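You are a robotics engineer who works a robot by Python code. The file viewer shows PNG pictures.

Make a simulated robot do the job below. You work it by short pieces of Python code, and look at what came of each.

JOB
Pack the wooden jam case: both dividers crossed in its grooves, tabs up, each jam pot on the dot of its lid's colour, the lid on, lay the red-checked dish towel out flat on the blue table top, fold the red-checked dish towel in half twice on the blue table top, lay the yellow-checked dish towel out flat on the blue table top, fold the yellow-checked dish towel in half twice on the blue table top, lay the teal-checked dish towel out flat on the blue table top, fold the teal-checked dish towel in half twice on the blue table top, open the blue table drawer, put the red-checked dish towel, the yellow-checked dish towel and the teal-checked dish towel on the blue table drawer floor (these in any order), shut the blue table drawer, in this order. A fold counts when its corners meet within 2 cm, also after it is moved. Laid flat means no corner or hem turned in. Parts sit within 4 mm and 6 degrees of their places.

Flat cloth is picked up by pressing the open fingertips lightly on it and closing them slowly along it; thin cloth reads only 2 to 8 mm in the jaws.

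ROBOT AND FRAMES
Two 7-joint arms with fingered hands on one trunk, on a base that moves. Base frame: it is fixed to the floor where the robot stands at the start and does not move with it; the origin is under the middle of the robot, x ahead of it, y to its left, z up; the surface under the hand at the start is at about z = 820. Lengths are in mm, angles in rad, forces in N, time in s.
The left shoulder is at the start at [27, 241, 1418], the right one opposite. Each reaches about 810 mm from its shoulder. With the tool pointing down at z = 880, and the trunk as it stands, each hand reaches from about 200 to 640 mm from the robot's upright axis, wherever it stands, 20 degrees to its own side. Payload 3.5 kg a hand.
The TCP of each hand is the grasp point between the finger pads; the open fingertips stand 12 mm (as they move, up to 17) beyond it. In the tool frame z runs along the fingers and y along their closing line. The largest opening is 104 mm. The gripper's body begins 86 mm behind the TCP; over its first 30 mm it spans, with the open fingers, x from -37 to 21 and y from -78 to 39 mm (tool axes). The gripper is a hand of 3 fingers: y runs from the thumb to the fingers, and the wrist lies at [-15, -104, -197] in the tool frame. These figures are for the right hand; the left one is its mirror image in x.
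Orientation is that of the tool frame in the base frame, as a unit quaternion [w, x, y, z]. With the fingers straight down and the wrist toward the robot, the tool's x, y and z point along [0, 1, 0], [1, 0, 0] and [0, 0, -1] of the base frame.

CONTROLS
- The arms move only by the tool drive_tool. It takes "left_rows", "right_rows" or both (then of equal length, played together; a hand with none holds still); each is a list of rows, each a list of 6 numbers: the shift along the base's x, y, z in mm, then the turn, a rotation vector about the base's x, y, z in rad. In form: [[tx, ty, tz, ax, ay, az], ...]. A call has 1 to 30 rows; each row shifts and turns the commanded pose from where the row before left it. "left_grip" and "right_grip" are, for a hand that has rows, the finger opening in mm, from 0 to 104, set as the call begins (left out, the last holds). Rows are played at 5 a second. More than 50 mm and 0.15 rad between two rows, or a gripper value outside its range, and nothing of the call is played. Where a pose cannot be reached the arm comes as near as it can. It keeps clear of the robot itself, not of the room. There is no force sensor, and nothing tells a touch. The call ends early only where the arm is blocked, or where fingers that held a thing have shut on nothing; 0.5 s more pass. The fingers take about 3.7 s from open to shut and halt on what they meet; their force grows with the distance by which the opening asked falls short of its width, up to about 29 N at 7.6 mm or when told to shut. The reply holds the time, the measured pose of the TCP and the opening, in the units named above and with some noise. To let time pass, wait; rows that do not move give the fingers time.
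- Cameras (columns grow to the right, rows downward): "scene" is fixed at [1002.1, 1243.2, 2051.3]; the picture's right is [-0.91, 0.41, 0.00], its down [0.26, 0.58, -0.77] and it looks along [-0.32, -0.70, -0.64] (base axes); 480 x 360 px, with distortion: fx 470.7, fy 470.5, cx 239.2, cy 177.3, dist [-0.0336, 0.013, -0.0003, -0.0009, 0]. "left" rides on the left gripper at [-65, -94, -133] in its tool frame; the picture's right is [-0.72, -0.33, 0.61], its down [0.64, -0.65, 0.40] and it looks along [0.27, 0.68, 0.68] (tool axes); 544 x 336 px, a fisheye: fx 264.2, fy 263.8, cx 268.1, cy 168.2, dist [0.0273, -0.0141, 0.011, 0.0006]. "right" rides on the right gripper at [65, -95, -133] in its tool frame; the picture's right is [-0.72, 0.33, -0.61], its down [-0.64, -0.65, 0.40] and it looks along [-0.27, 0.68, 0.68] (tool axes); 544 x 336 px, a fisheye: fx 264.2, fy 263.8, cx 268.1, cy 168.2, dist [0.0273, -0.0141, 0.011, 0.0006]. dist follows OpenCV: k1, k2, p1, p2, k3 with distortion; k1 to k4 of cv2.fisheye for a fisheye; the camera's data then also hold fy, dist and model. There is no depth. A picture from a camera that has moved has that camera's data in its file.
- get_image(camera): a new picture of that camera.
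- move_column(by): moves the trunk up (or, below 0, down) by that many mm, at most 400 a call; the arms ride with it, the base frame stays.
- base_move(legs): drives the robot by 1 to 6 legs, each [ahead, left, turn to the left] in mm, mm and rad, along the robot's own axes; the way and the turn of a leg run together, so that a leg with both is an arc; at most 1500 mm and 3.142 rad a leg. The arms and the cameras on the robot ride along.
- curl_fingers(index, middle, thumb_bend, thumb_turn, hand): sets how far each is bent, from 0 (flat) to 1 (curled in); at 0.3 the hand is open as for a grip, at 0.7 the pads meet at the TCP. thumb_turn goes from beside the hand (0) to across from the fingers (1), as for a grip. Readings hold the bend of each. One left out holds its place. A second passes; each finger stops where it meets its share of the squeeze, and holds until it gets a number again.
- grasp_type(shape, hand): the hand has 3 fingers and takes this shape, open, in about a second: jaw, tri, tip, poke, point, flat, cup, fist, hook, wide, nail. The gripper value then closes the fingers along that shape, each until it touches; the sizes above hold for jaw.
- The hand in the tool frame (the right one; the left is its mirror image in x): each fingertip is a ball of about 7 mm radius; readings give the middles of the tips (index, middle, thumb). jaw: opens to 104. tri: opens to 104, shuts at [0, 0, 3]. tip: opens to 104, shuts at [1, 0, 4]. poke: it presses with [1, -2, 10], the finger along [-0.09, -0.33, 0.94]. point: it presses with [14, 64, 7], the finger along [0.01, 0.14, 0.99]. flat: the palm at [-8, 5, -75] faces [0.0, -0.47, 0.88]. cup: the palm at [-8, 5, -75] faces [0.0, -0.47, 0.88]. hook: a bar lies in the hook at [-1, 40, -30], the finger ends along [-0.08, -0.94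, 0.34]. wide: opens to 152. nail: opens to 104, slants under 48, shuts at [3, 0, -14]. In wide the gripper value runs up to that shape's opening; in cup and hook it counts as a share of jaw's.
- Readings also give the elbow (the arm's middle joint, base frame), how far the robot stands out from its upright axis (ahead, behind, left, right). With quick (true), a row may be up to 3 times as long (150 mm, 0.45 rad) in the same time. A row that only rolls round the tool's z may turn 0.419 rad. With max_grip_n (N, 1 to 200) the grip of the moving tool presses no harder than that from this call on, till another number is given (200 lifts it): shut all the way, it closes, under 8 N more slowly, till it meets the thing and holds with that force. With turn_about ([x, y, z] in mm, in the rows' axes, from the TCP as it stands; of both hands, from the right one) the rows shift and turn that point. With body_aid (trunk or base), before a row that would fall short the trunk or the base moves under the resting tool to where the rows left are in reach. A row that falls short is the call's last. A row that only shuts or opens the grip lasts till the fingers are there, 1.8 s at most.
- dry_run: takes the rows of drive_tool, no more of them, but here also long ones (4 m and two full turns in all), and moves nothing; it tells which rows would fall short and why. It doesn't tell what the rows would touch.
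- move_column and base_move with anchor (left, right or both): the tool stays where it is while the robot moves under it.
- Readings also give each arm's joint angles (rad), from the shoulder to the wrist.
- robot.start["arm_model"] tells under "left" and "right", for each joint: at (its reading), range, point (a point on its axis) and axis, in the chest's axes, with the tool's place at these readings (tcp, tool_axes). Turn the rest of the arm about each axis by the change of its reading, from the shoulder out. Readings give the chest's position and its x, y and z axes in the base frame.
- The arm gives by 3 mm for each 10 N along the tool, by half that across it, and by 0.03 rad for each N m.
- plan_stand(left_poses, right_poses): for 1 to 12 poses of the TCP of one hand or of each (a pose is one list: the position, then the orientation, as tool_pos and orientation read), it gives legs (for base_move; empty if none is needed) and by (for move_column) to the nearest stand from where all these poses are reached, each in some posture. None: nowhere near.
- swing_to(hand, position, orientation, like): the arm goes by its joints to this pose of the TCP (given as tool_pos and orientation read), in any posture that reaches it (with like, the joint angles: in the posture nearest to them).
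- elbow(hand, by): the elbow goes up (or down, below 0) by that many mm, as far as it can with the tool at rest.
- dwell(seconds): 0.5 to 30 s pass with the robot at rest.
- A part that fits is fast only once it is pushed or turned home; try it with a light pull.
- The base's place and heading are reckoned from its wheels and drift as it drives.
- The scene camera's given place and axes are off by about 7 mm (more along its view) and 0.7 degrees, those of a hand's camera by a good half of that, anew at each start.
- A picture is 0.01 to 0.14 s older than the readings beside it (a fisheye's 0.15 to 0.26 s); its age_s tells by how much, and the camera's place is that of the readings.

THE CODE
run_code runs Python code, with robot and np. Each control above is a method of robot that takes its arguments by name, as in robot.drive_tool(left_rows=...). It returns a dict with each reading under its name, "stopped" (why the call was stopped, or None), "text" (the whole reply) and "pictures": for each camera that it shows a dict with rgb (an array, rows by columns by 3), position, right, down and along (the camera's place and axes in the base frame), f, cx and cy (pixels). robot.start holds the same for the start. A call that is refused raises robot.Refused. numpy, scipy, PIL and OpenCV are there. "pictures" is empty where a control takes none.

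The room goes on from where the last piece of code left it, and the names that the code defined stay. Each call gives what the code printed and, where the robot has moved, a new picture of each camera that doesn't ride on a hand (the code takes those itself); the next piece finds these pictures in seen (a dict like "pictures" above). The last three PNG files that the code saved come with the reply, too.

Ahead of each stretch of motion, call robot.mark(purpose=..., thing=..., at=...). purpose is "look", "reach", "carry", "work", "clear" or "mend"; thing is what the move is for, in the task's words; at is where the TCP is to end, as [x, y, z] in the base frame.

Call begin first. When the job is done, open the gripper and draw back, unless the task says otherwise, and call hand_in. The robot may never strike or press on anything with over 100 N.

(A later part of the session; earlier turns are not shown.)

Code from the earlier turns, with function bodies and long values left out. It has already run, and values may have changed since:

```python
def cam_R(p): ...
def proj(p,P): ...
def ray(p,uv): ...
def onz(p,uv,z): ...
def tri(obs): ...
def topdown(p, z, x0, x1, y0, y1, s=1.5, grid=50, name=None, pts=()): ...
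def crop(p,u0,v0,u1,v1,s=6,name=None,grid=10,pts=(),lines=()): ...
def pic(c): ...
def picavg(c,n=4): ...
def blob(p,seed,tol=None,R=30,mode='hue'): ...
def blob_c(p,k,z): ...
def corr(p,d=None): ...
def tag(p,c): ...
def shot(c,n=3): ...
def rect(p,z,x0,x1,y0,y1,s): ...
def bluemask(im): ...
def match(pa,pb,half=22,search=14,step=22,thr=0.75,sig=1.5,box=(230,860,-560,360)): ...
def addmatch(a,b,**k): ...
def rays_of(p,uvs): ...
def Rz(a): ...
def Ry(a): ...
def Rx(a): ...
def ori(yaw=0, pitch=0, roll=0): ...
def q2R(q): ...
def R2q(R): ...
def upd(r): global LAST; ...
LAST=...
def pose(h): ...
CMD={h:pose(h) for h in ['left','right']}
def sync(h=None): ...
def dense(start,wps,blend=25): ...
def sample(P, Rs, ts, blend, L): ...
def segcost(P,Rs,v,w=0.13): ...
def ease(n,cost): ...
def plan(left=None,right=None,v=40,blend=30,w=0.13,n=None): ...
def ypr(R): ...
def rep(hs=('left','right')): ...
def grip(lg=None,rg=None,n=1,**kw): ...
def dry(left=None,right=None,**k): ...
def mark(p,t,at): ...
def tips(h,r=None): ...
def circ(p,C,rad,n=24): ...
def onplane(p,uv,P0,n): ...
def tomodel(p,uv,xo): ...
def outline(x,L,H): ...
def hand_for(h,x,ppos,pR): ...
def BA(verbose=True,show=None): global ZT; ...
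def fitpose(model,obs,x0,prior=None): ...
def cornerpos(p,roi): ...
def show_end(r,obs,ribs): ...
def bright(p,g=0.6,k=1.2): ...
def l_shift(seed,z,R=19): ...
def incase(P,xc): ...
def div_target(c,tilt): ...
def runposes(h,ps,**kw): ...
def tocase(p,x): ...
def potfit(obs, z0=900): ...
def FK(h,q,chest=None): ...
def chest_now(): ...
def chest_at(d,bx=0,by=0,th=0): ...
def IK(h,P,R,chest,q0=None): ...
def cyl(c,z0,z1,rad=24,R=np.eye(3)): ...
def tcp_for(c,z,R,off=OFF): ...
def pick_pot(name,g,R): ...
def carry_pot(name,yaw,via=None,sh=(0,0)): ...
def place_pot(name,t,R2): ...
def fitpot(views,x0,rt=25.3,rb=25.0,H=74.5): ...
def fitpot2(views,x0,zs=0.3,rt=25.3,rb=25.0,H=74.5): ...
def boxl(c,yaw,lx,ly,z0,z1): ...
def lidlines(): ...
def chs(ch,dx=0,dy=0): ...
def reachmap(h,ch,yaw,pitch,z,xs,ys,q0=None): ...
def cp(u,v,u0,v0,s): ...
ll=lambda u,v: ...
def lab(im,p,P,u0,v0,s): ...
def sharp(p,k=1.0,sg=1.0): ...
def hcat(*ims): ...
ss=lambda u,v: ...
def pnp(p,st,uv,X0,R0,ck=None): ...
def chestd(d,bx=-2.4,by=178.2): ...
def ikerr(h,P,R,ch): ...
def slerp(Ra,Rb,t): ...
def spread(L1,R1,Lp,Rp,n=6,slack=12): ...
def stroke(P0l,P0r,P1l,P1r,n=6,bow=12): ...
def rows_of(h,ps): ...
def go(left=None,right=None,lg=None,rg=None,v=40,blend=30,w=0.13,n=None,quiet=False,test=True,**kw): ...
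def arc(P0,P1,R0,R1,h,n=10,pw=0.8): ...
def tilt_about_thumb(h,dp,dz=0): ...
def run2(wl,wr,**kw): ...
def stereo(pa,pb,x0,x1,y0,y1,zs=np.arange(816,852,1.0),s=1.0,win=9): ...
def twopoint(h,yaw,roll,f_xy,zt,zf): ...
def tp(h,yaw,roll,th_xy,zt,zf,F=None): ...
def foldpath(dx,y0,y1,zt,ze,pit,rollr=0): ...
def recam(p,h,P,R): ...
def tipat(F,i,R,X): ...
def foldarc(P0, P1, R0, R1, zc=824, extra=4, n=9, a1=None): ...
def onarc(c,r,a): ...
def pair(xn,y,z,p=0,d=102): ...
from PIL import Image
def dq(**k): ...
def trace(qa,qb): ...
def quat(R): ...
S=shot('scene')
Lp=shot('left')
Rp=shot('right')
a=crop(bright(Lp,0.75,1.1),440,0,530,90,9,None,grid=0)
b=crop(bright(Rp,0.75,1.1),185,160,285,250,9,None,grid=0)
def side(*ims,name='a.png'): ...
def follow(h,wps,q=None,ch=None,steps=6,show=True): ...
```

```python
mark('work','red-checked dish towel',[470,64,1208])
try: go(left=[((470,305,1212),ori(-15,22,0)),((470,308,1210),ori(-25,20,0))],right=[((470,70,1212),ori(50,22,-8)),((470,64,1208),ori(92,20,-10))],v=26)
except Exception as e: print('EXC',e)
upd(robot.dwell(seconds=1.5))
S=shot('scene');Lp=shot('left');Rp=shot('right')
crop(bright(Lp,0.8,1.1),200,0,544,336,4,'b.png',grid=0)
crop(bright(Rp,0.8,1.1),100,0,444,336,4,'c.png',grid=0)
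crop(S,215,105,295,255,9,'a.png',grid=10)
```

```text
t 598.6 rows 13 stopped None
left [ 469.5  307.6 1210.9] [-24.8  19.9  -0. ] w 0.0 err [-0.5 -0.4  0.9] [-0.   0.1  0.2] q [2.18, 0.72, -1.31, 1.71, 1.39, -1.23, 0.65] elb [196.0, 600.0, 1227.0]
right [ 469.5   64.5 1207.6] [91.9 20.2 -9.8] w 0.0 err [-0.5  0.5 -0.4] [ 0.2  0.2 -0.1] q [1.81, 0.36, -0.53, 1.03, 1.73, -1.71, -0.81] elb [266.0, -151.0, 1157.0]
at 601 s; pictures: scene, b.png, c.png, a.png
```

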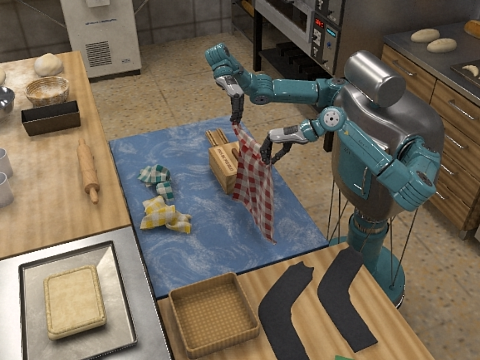

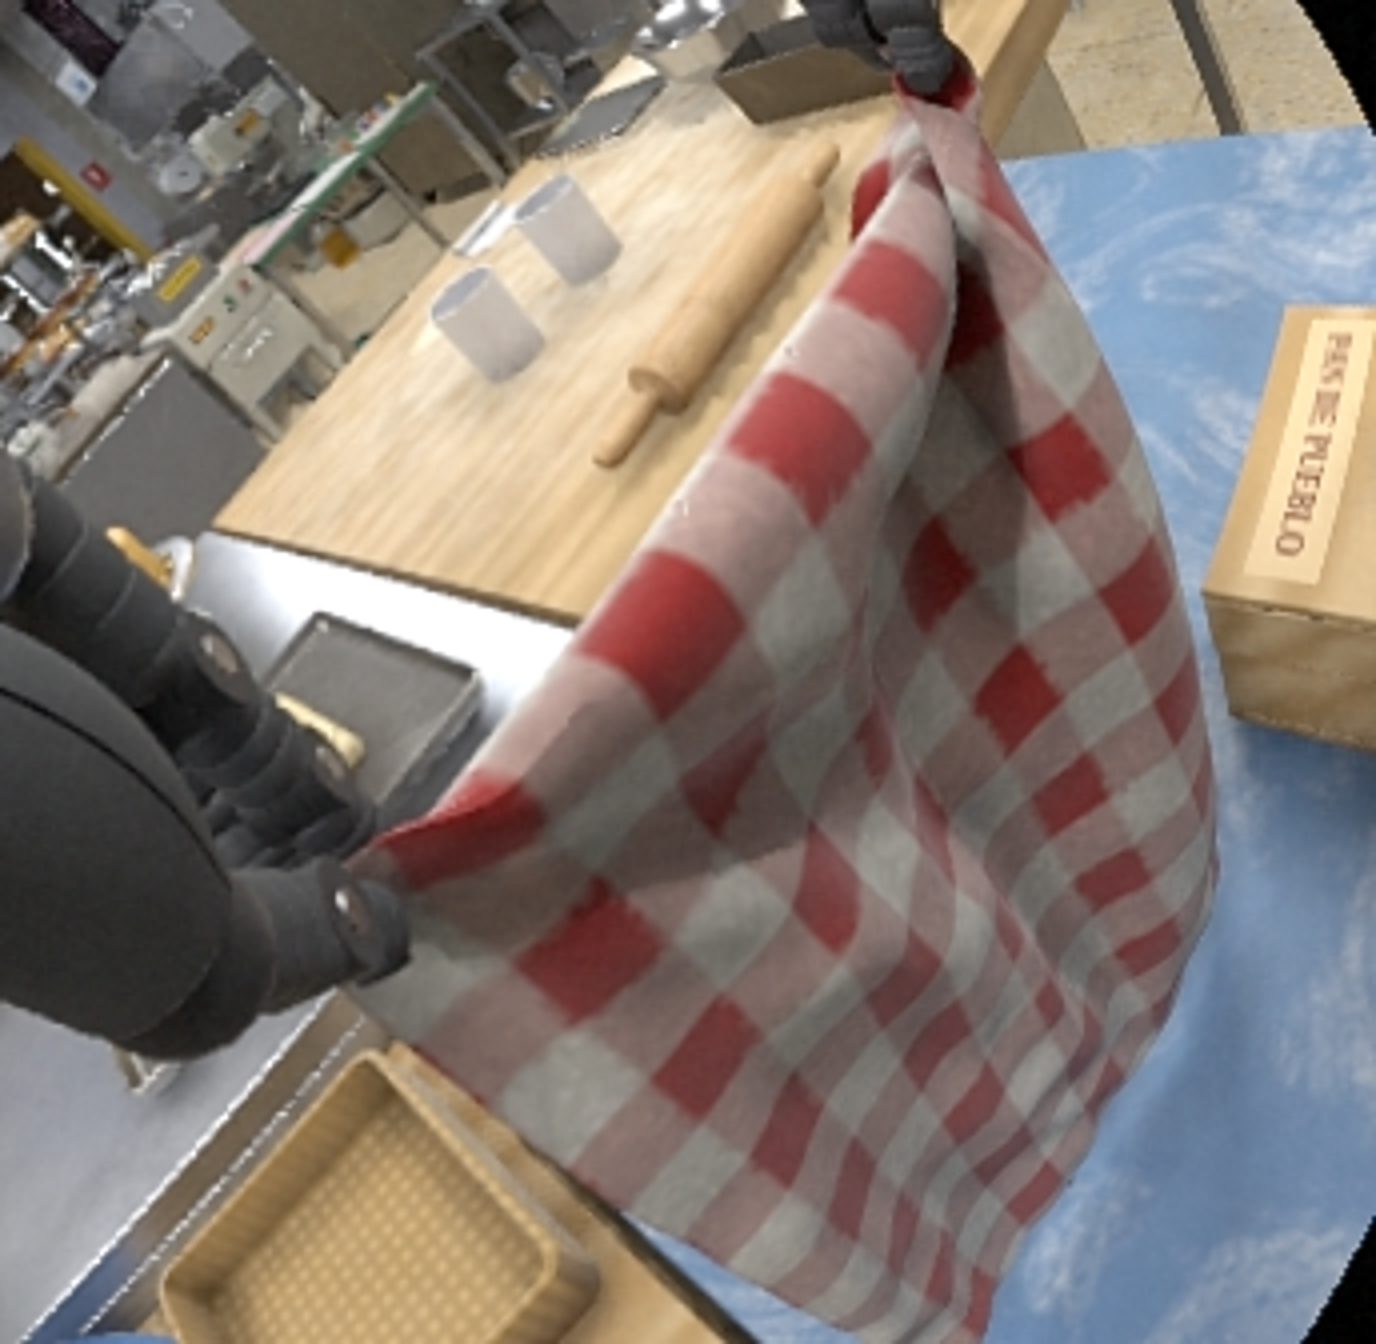

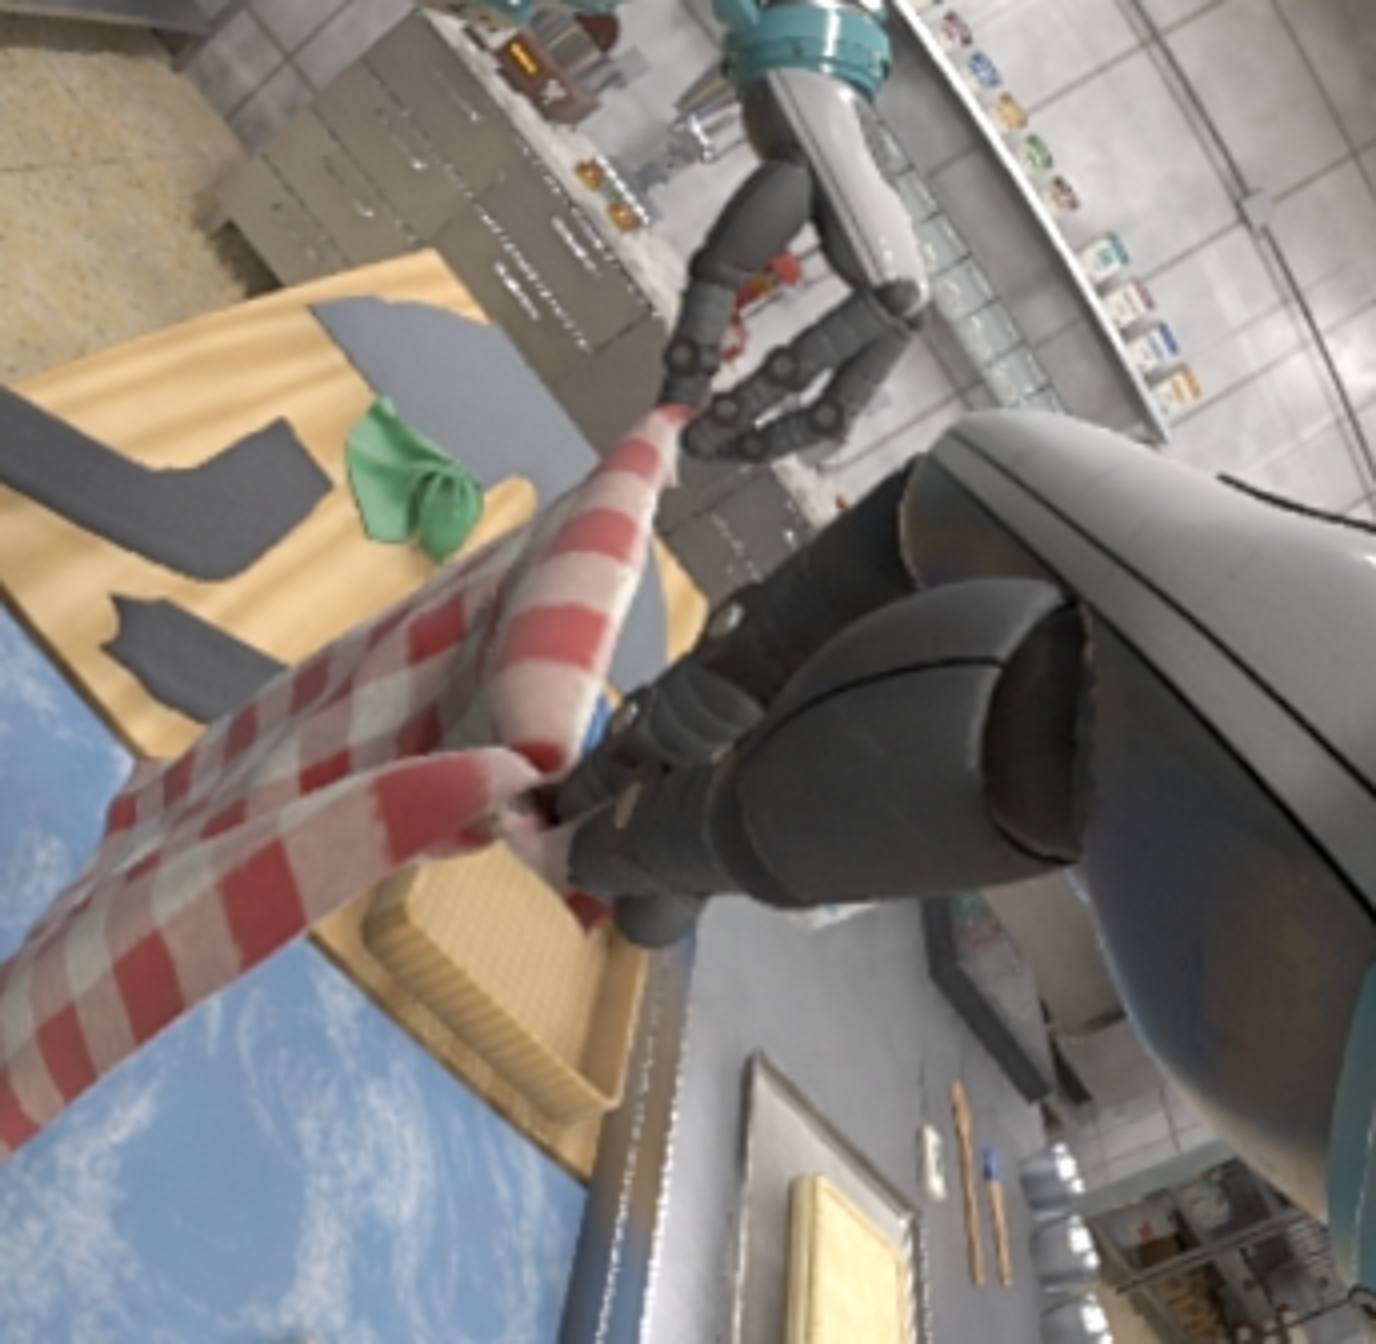

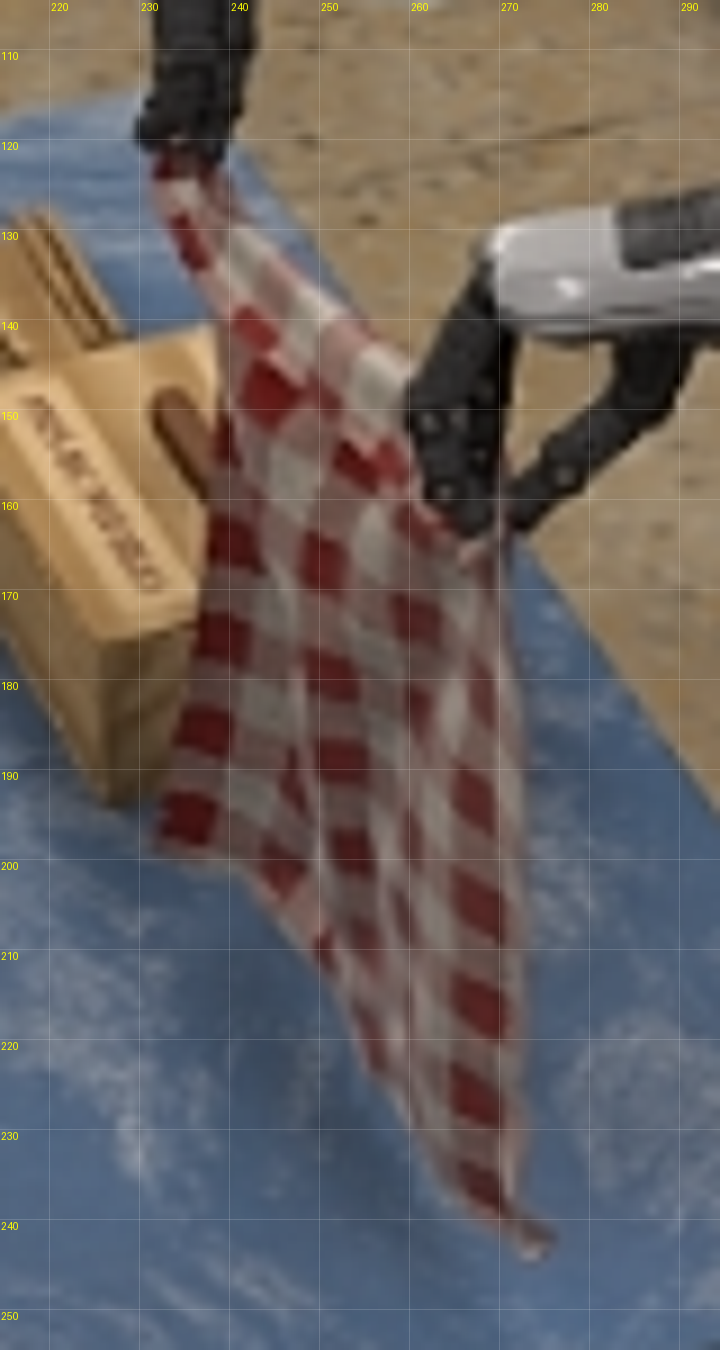

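```python
a=crop(bright(Rp,0.8,1.1),90,160,190,260,8,None,grid=10)
b=crop(bright(S,0.8,1.1),250,215,290,255,20,None,grid=5)
side(a,b,name='a.png')
a=crop(bright(Rp,0.8,1.1),0,200,140,336,6,None,grid=10)
b=crop(bright(Lp,0.8,1.1),400,190,544,336,6,None,grid=10)
side(a,b,name='b.png')
```

```text
at 601 s; pictures: a.png, b.png
```

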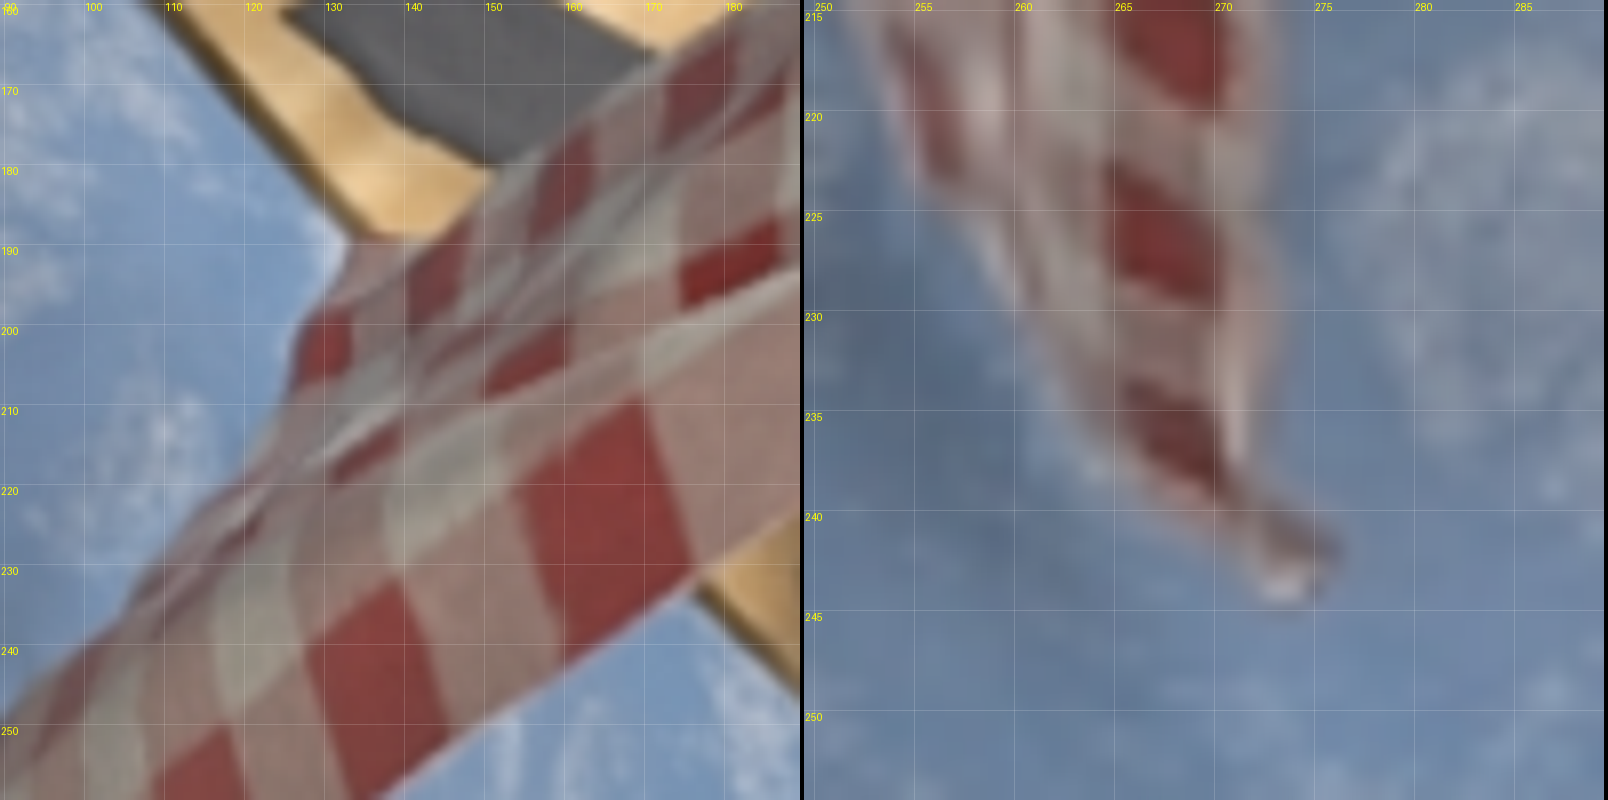

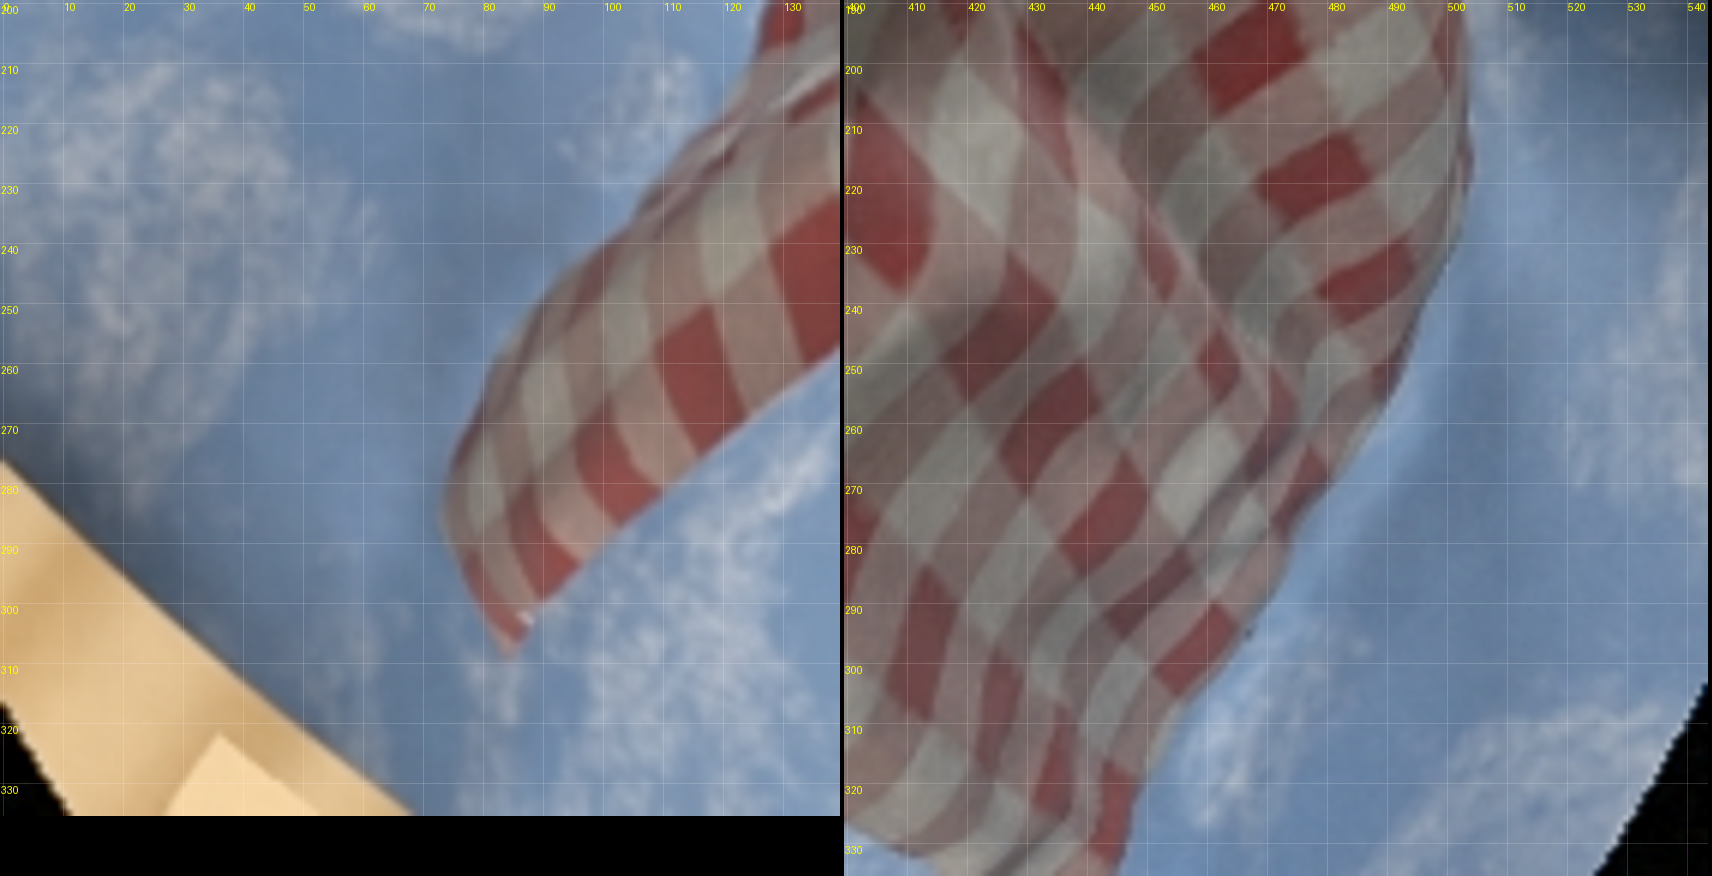

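```python
print('left low', tri([(S,(276,242)),(Rp,(133,189))]))
print('left low b', tri([(S,(273.5,244.5)),(Rp,(140,189))]))
print('right low', tri([(S,(231.5,199)),(Rp,(84,309))]))
print('right hem', tri([(S,(241,201.5)),(Rp,(73,284))]))
for uv in ((241,201.5),(251,211),(255,223),(263,237),(270,241)):
    print(uv,[onz(S,uv,z).round() for z in (835,850)])
for uv in ((503,215),(490,258),(473,280),(465,295),(450,315),(445,334)):
    print(uv,[onz(Lp,uv,z).round() for z in (835,850)])
```

```text
left low (array([438.6, 328.5, 858.5]), [[0.7, -0.2], [0.5, 1.1]])
left low b (array([451.7, 338.6, 862.7]), [[1.3, -0.3], [0.8, 1.8]])
right low (array([487.9,  61.7, 851.6]), [[0.3, 0.0], [0.4, 0.7]])
right hem (array([455.9,  85.3, 846.6]), [[1.1, -0.0], [1.4, 2.4]])
(241, 201.5) [array([455.,  72., 835.]), array([461.,  87., 850.])]
(251, 211) [array([442., 135., 835.]), array([449., 149., 850.])]
(255, 223) [array([456., 197., 835.]), array([463., 210., 850.])]
(263, 237) [array([461., 270., 835.]), array([467., 282., 850.])]
(270, 241) [array([447., 297., 835.]), array([454., 309., 850.])]
(503, 215) [array([457.,  82., 835.]), array([453.,  90., 850.])]
(490, 258) [array([446., 164., 835.]), array([443., 168., 850.])]
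(473, 280) [array([456., 209., 835.]), array([451., 212., 850.])]
(465, 295) [array([455., 237., 835.]), array([450., 239., 850.])]
(450, 315) [array([458., 277., 835.]), array([454., 278., 850.])]
(445, 334) [array([447., 307., 835.]), array([443., 307., 850.])]
at 601 s; pictures: none, as the robot has not moved
```

```python
mark('work','red-checked dish towel',[410,188,1140])
RLh=ori(-25,20,0); RRh=ori(90,20,-12)
wl=[((520,310,1195),RLh)]; wr=[((520,64,1198),RRh)]
wl2=[((500,310,1176),RLh),((400,310,1143),RLh)]; wr2=[((500,64,1182),RRh),((400,64,1149),RRh)]
print(dq(left=wl+wl2,right=wr+wr2,v=15))
try:
    go(left=wl,right=wr,v=12,quiet=True)
    go(left=wl2,right=wr2,v=16,blend=10)
except Exception as e: print('EXC',e)
S=shot('scene');Lp=shot('left');Rp=shot('right')
crop(bright(Lp,0.8,1.1),200,0,544,336,4,'b.png',grid=0)
crop(bright(Rp,0.8,1.1),0,60,344,336,4,'c.png',grid=0)
crop(bright(S,0.8,1.1),215,125,305,265,10,'a.png',grid=10)
```

```text
every row is in reach
t 605.1 rows 10 stopped None
left [ 399.3  310.  1144.5] [-25.1  20.   -0. ] w 0.0 err [-0.7  0.   1.5] [-0.1 -0.  -0.1] q [2.11, 0.91, -1.33, 2.14, 1.28, -1.22, 0.91] elb [167.0, 642.0, 1200.0]
right [ 400.1   64.3 1149.2] [ 90.   20.2 -11.8] w 0.0 err [0.1 0.3 0.2] [0.2 0.2 0.1] q [1.5, 0.57, -0.49, 1.66, 1.76, -1.56, -0.54] elb [238.0, -211.0, 1079.0]
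at 606 s; pictures: scene, b.png, c.png, a.png
```

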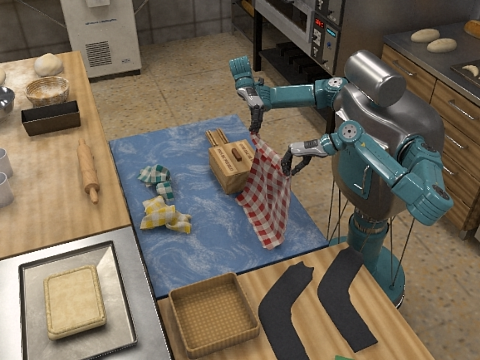

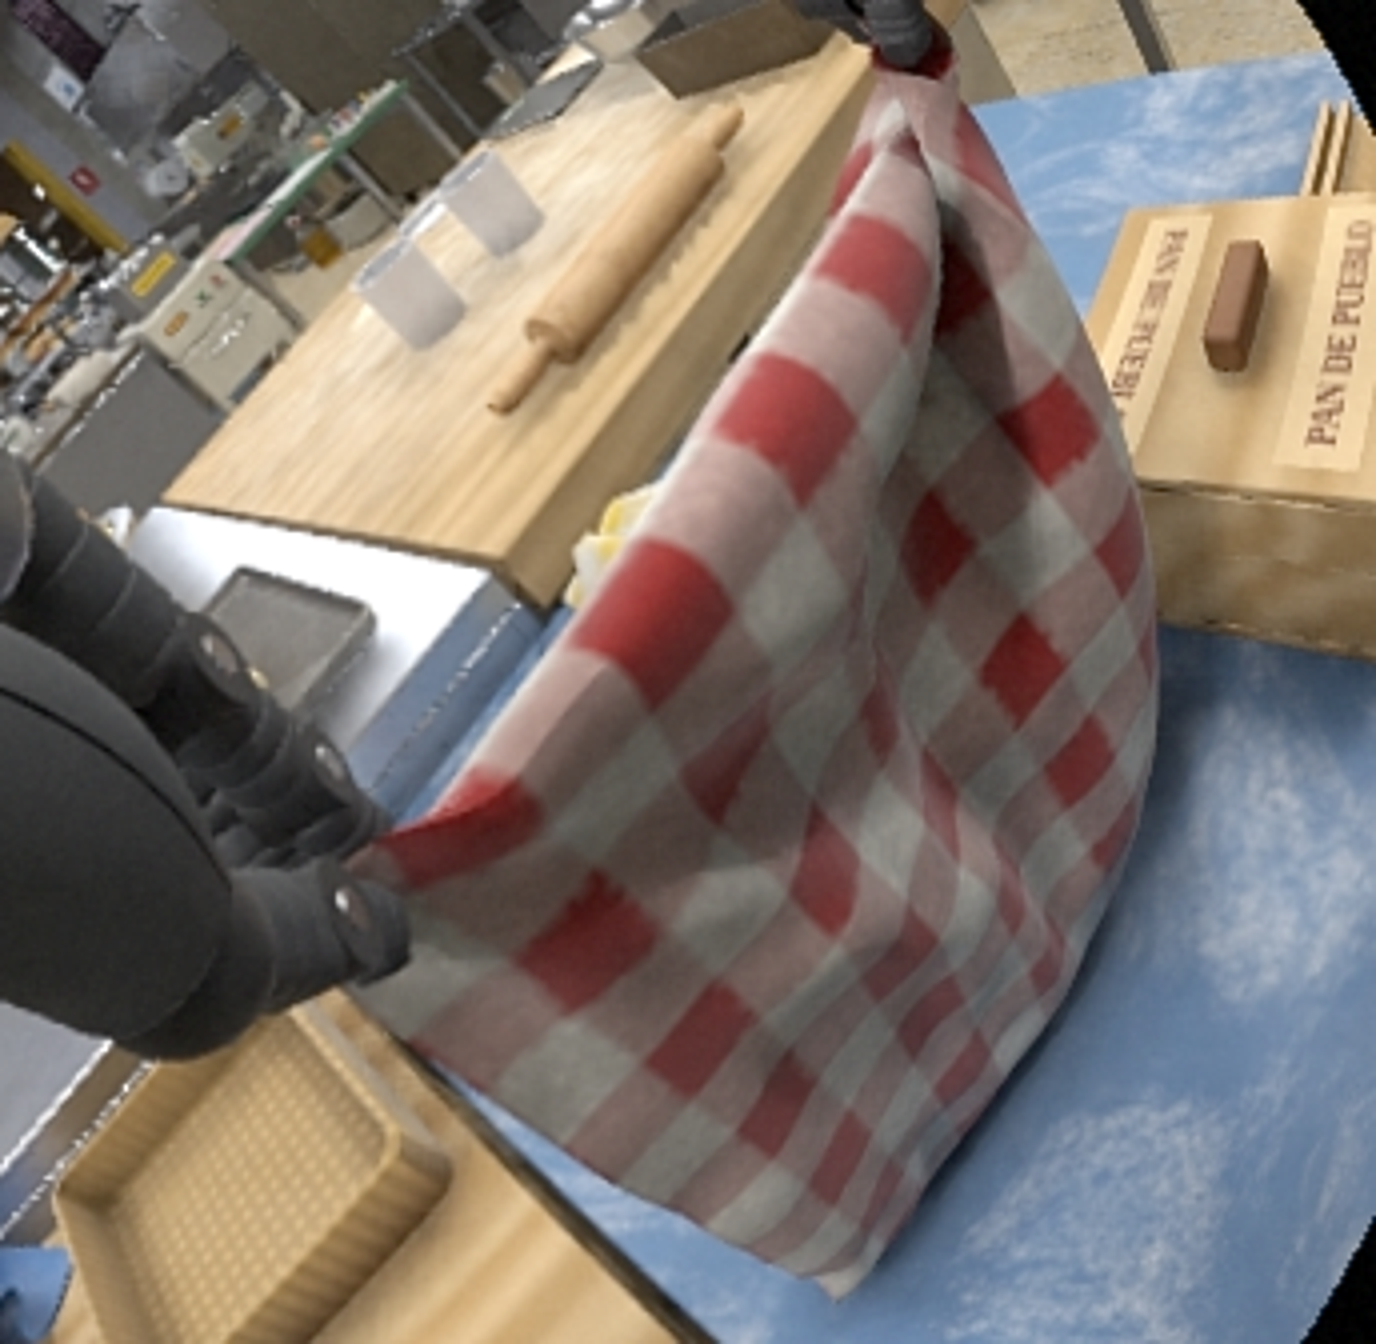

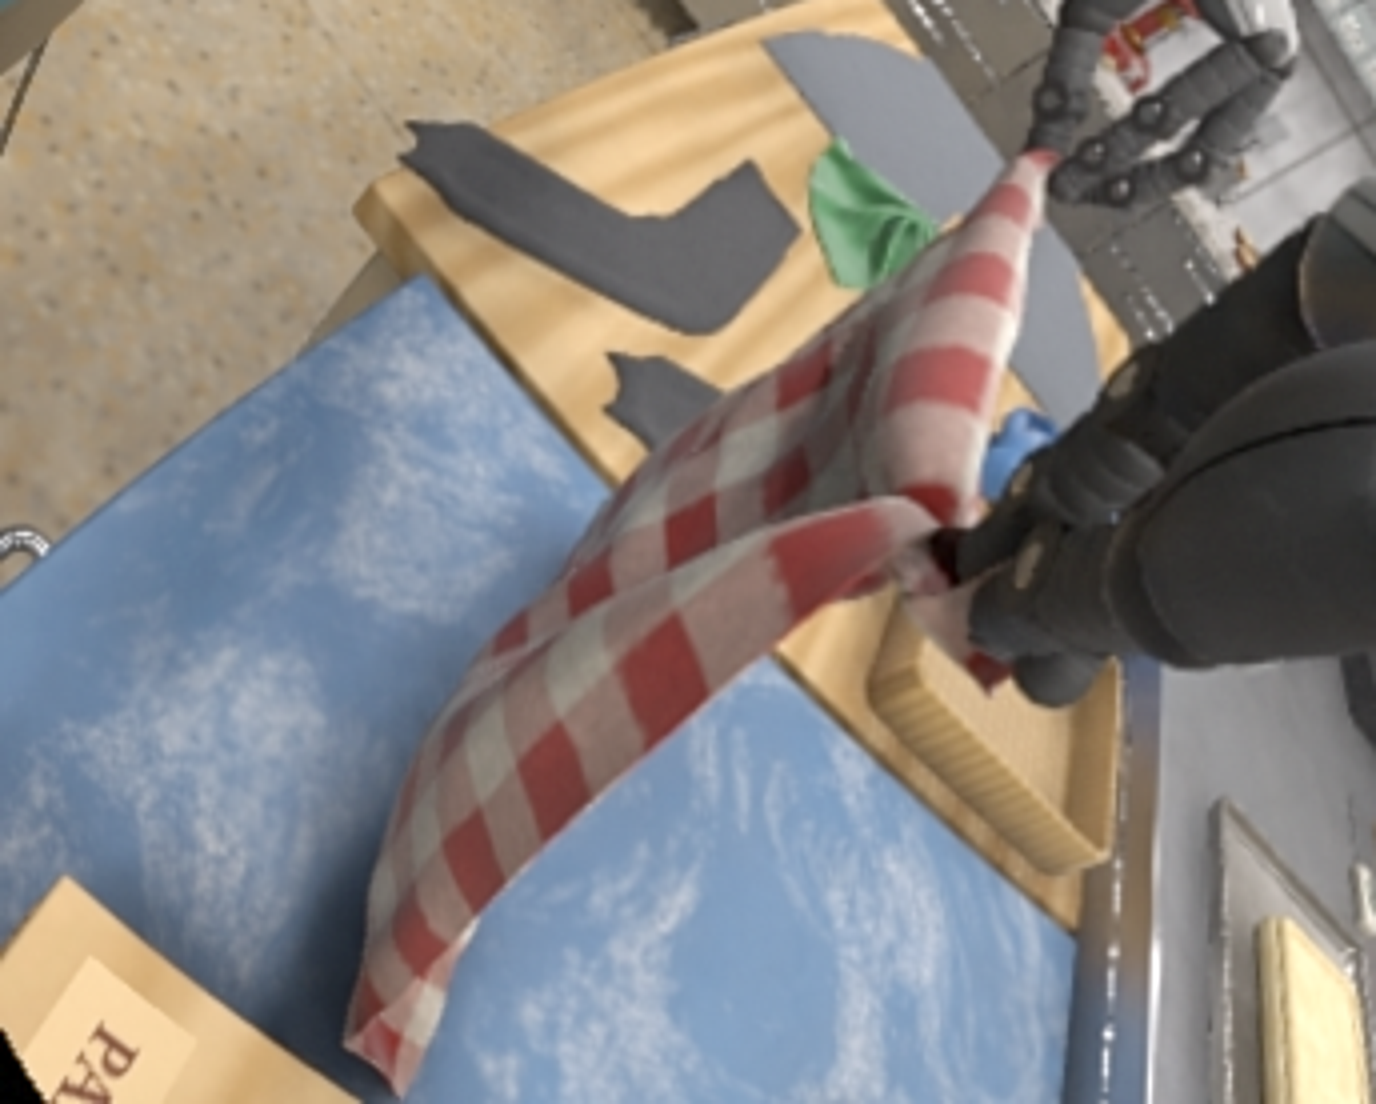

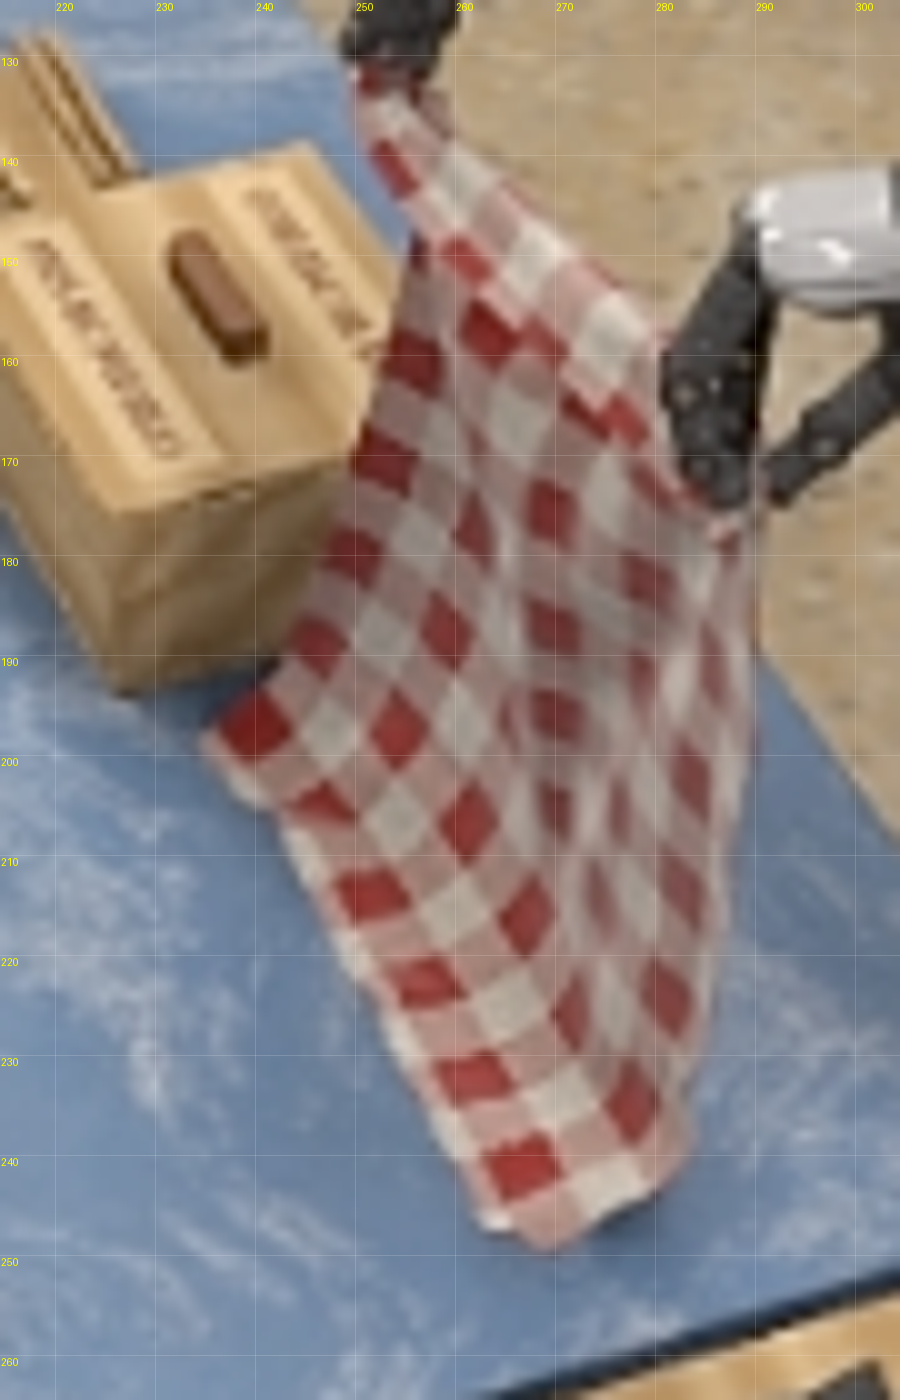

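```python
a=topdown(bright(S,0.8,1.1),824,380,540,0,370,4,grid=20,name='a.png')
a=crop(bright(Rp,0.8,1.1),60,250,160,336,8,None,grid=10)
b=crop(bright(S,0.8,1.1),228,185,268,220,20,None,grid=5)
side(a,b,name='b.png')
print(tri([(S,(234.5,198.5)),(Rp,(100,334))]))
print(tri([(S,(234.5,198.5)),(Rp,(86,321))]))
print(tri([(S,(270,249.5)),(Lp,(409,325))]))
```

```text
(array([462.2,  31.9, 819. ]), [[0.4, 0.1], [0.5, 0.8]])
(array([448.3,  33.4, 812.1]), [[3.8, 0.6], [5.5, 8.5]])
(array([440.6, 318. , 799.4]), [[3.9, 1.9], [-1.3, -8.9]])
at 606 s; pictures: a.png, b.png
```

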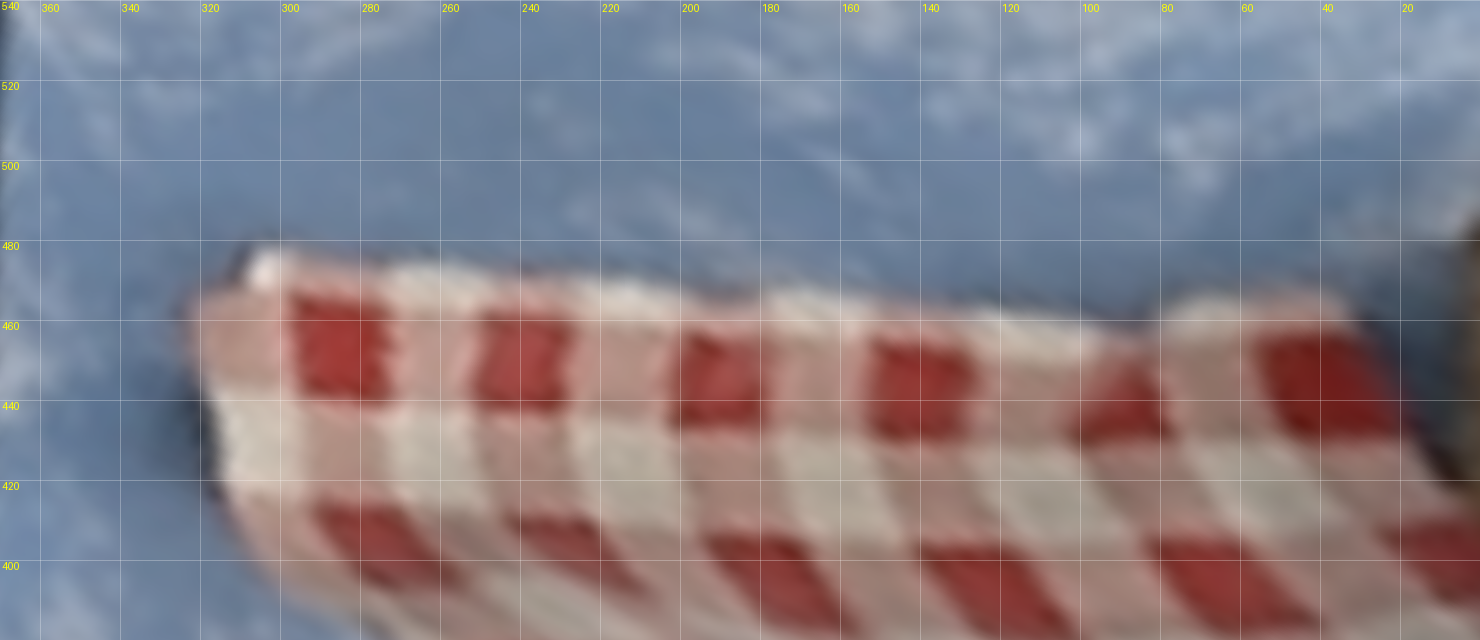

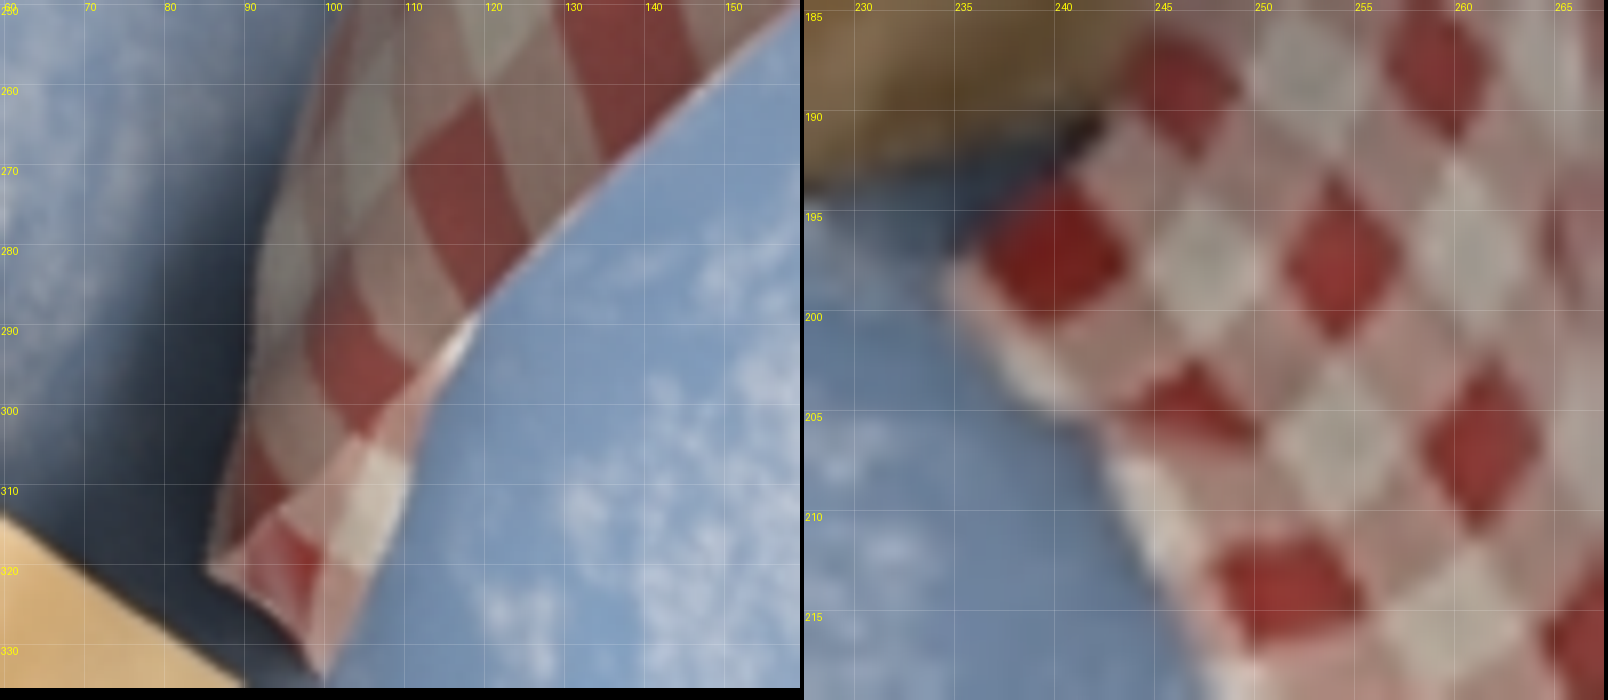

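```python
mark('work','red-checked dish towel',[238,195,978])
wl=[((246,318,974),ori(-45,8,0))]; wr=[((228,73,984),ori(92,12,-12))]
wl2=[((300,313,968),ori(-35,6,0)),((408,304,868),ori(-12,0,0))]; wr2=[((288,64,976),ori(98,10,-8)),((404,53,870),ori(118,5,0))]
print(dq(left=wl+wl2,right=wr+wr2,v=30))
try:
    go(left=wl,right=wr,v=20)
except Exception as e: print('EXC',e)
S=shot('scene');Lp=shot('left');Rp=shot('right')
crop(bright(Lp,0.8,1.1),200,0,544,336,4,'b.png',grid=0)
crop(bright(Rp,0.8,1.1),0,0,344,336,4,'c.png',grid=0)
a=topdown(bright(S,0.8,1.1),822,200,520,-20,400,3,grid=20,name='a.png')
```

```text
left hand would fall short: row 6, 7, 8 (row 6: joint 4 at its end (1 is at the shoulder); short by 5.0 mm and 0.0 rad; another posture of the arm reaches the last pose; with body_aid the robot looks 
EXC NOT RUN: left hand would fall short: row 9, 10, 11, 12, 13 (row 9: joint 4 at its end (1 is at the shoulder); short by 5.0 mm and 0.0 rad; the last pose is in reach with the trunk moved by 150.0 mm; with body_aid the robot looks for a place from which the rows are in reach)
right hand would fall short: row 14 (row 14: joint 4 at its end (1 is at the shoulder); short by 5.0 mm and 0.0 rad; the last pose is in reach with the trunk moved by 50.0 mm; with body_aid the robot looks for a place from which the rows are in reach)
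left fingertips at the last pose, as now bent (base frame): [[243.0, 311.0, 972.0], [257.0, 321.0, 972.0], [238.0, 325.0, 971.0]]
right fingertips at the last pose, as now bent (base frame): [[221.0, 82.0, 979.0], [238.0, 69.0, 983.0], [227.0, 74.0, 981.0]]
at 606 s; pictures: scene, b.png, c.png, a.png
```

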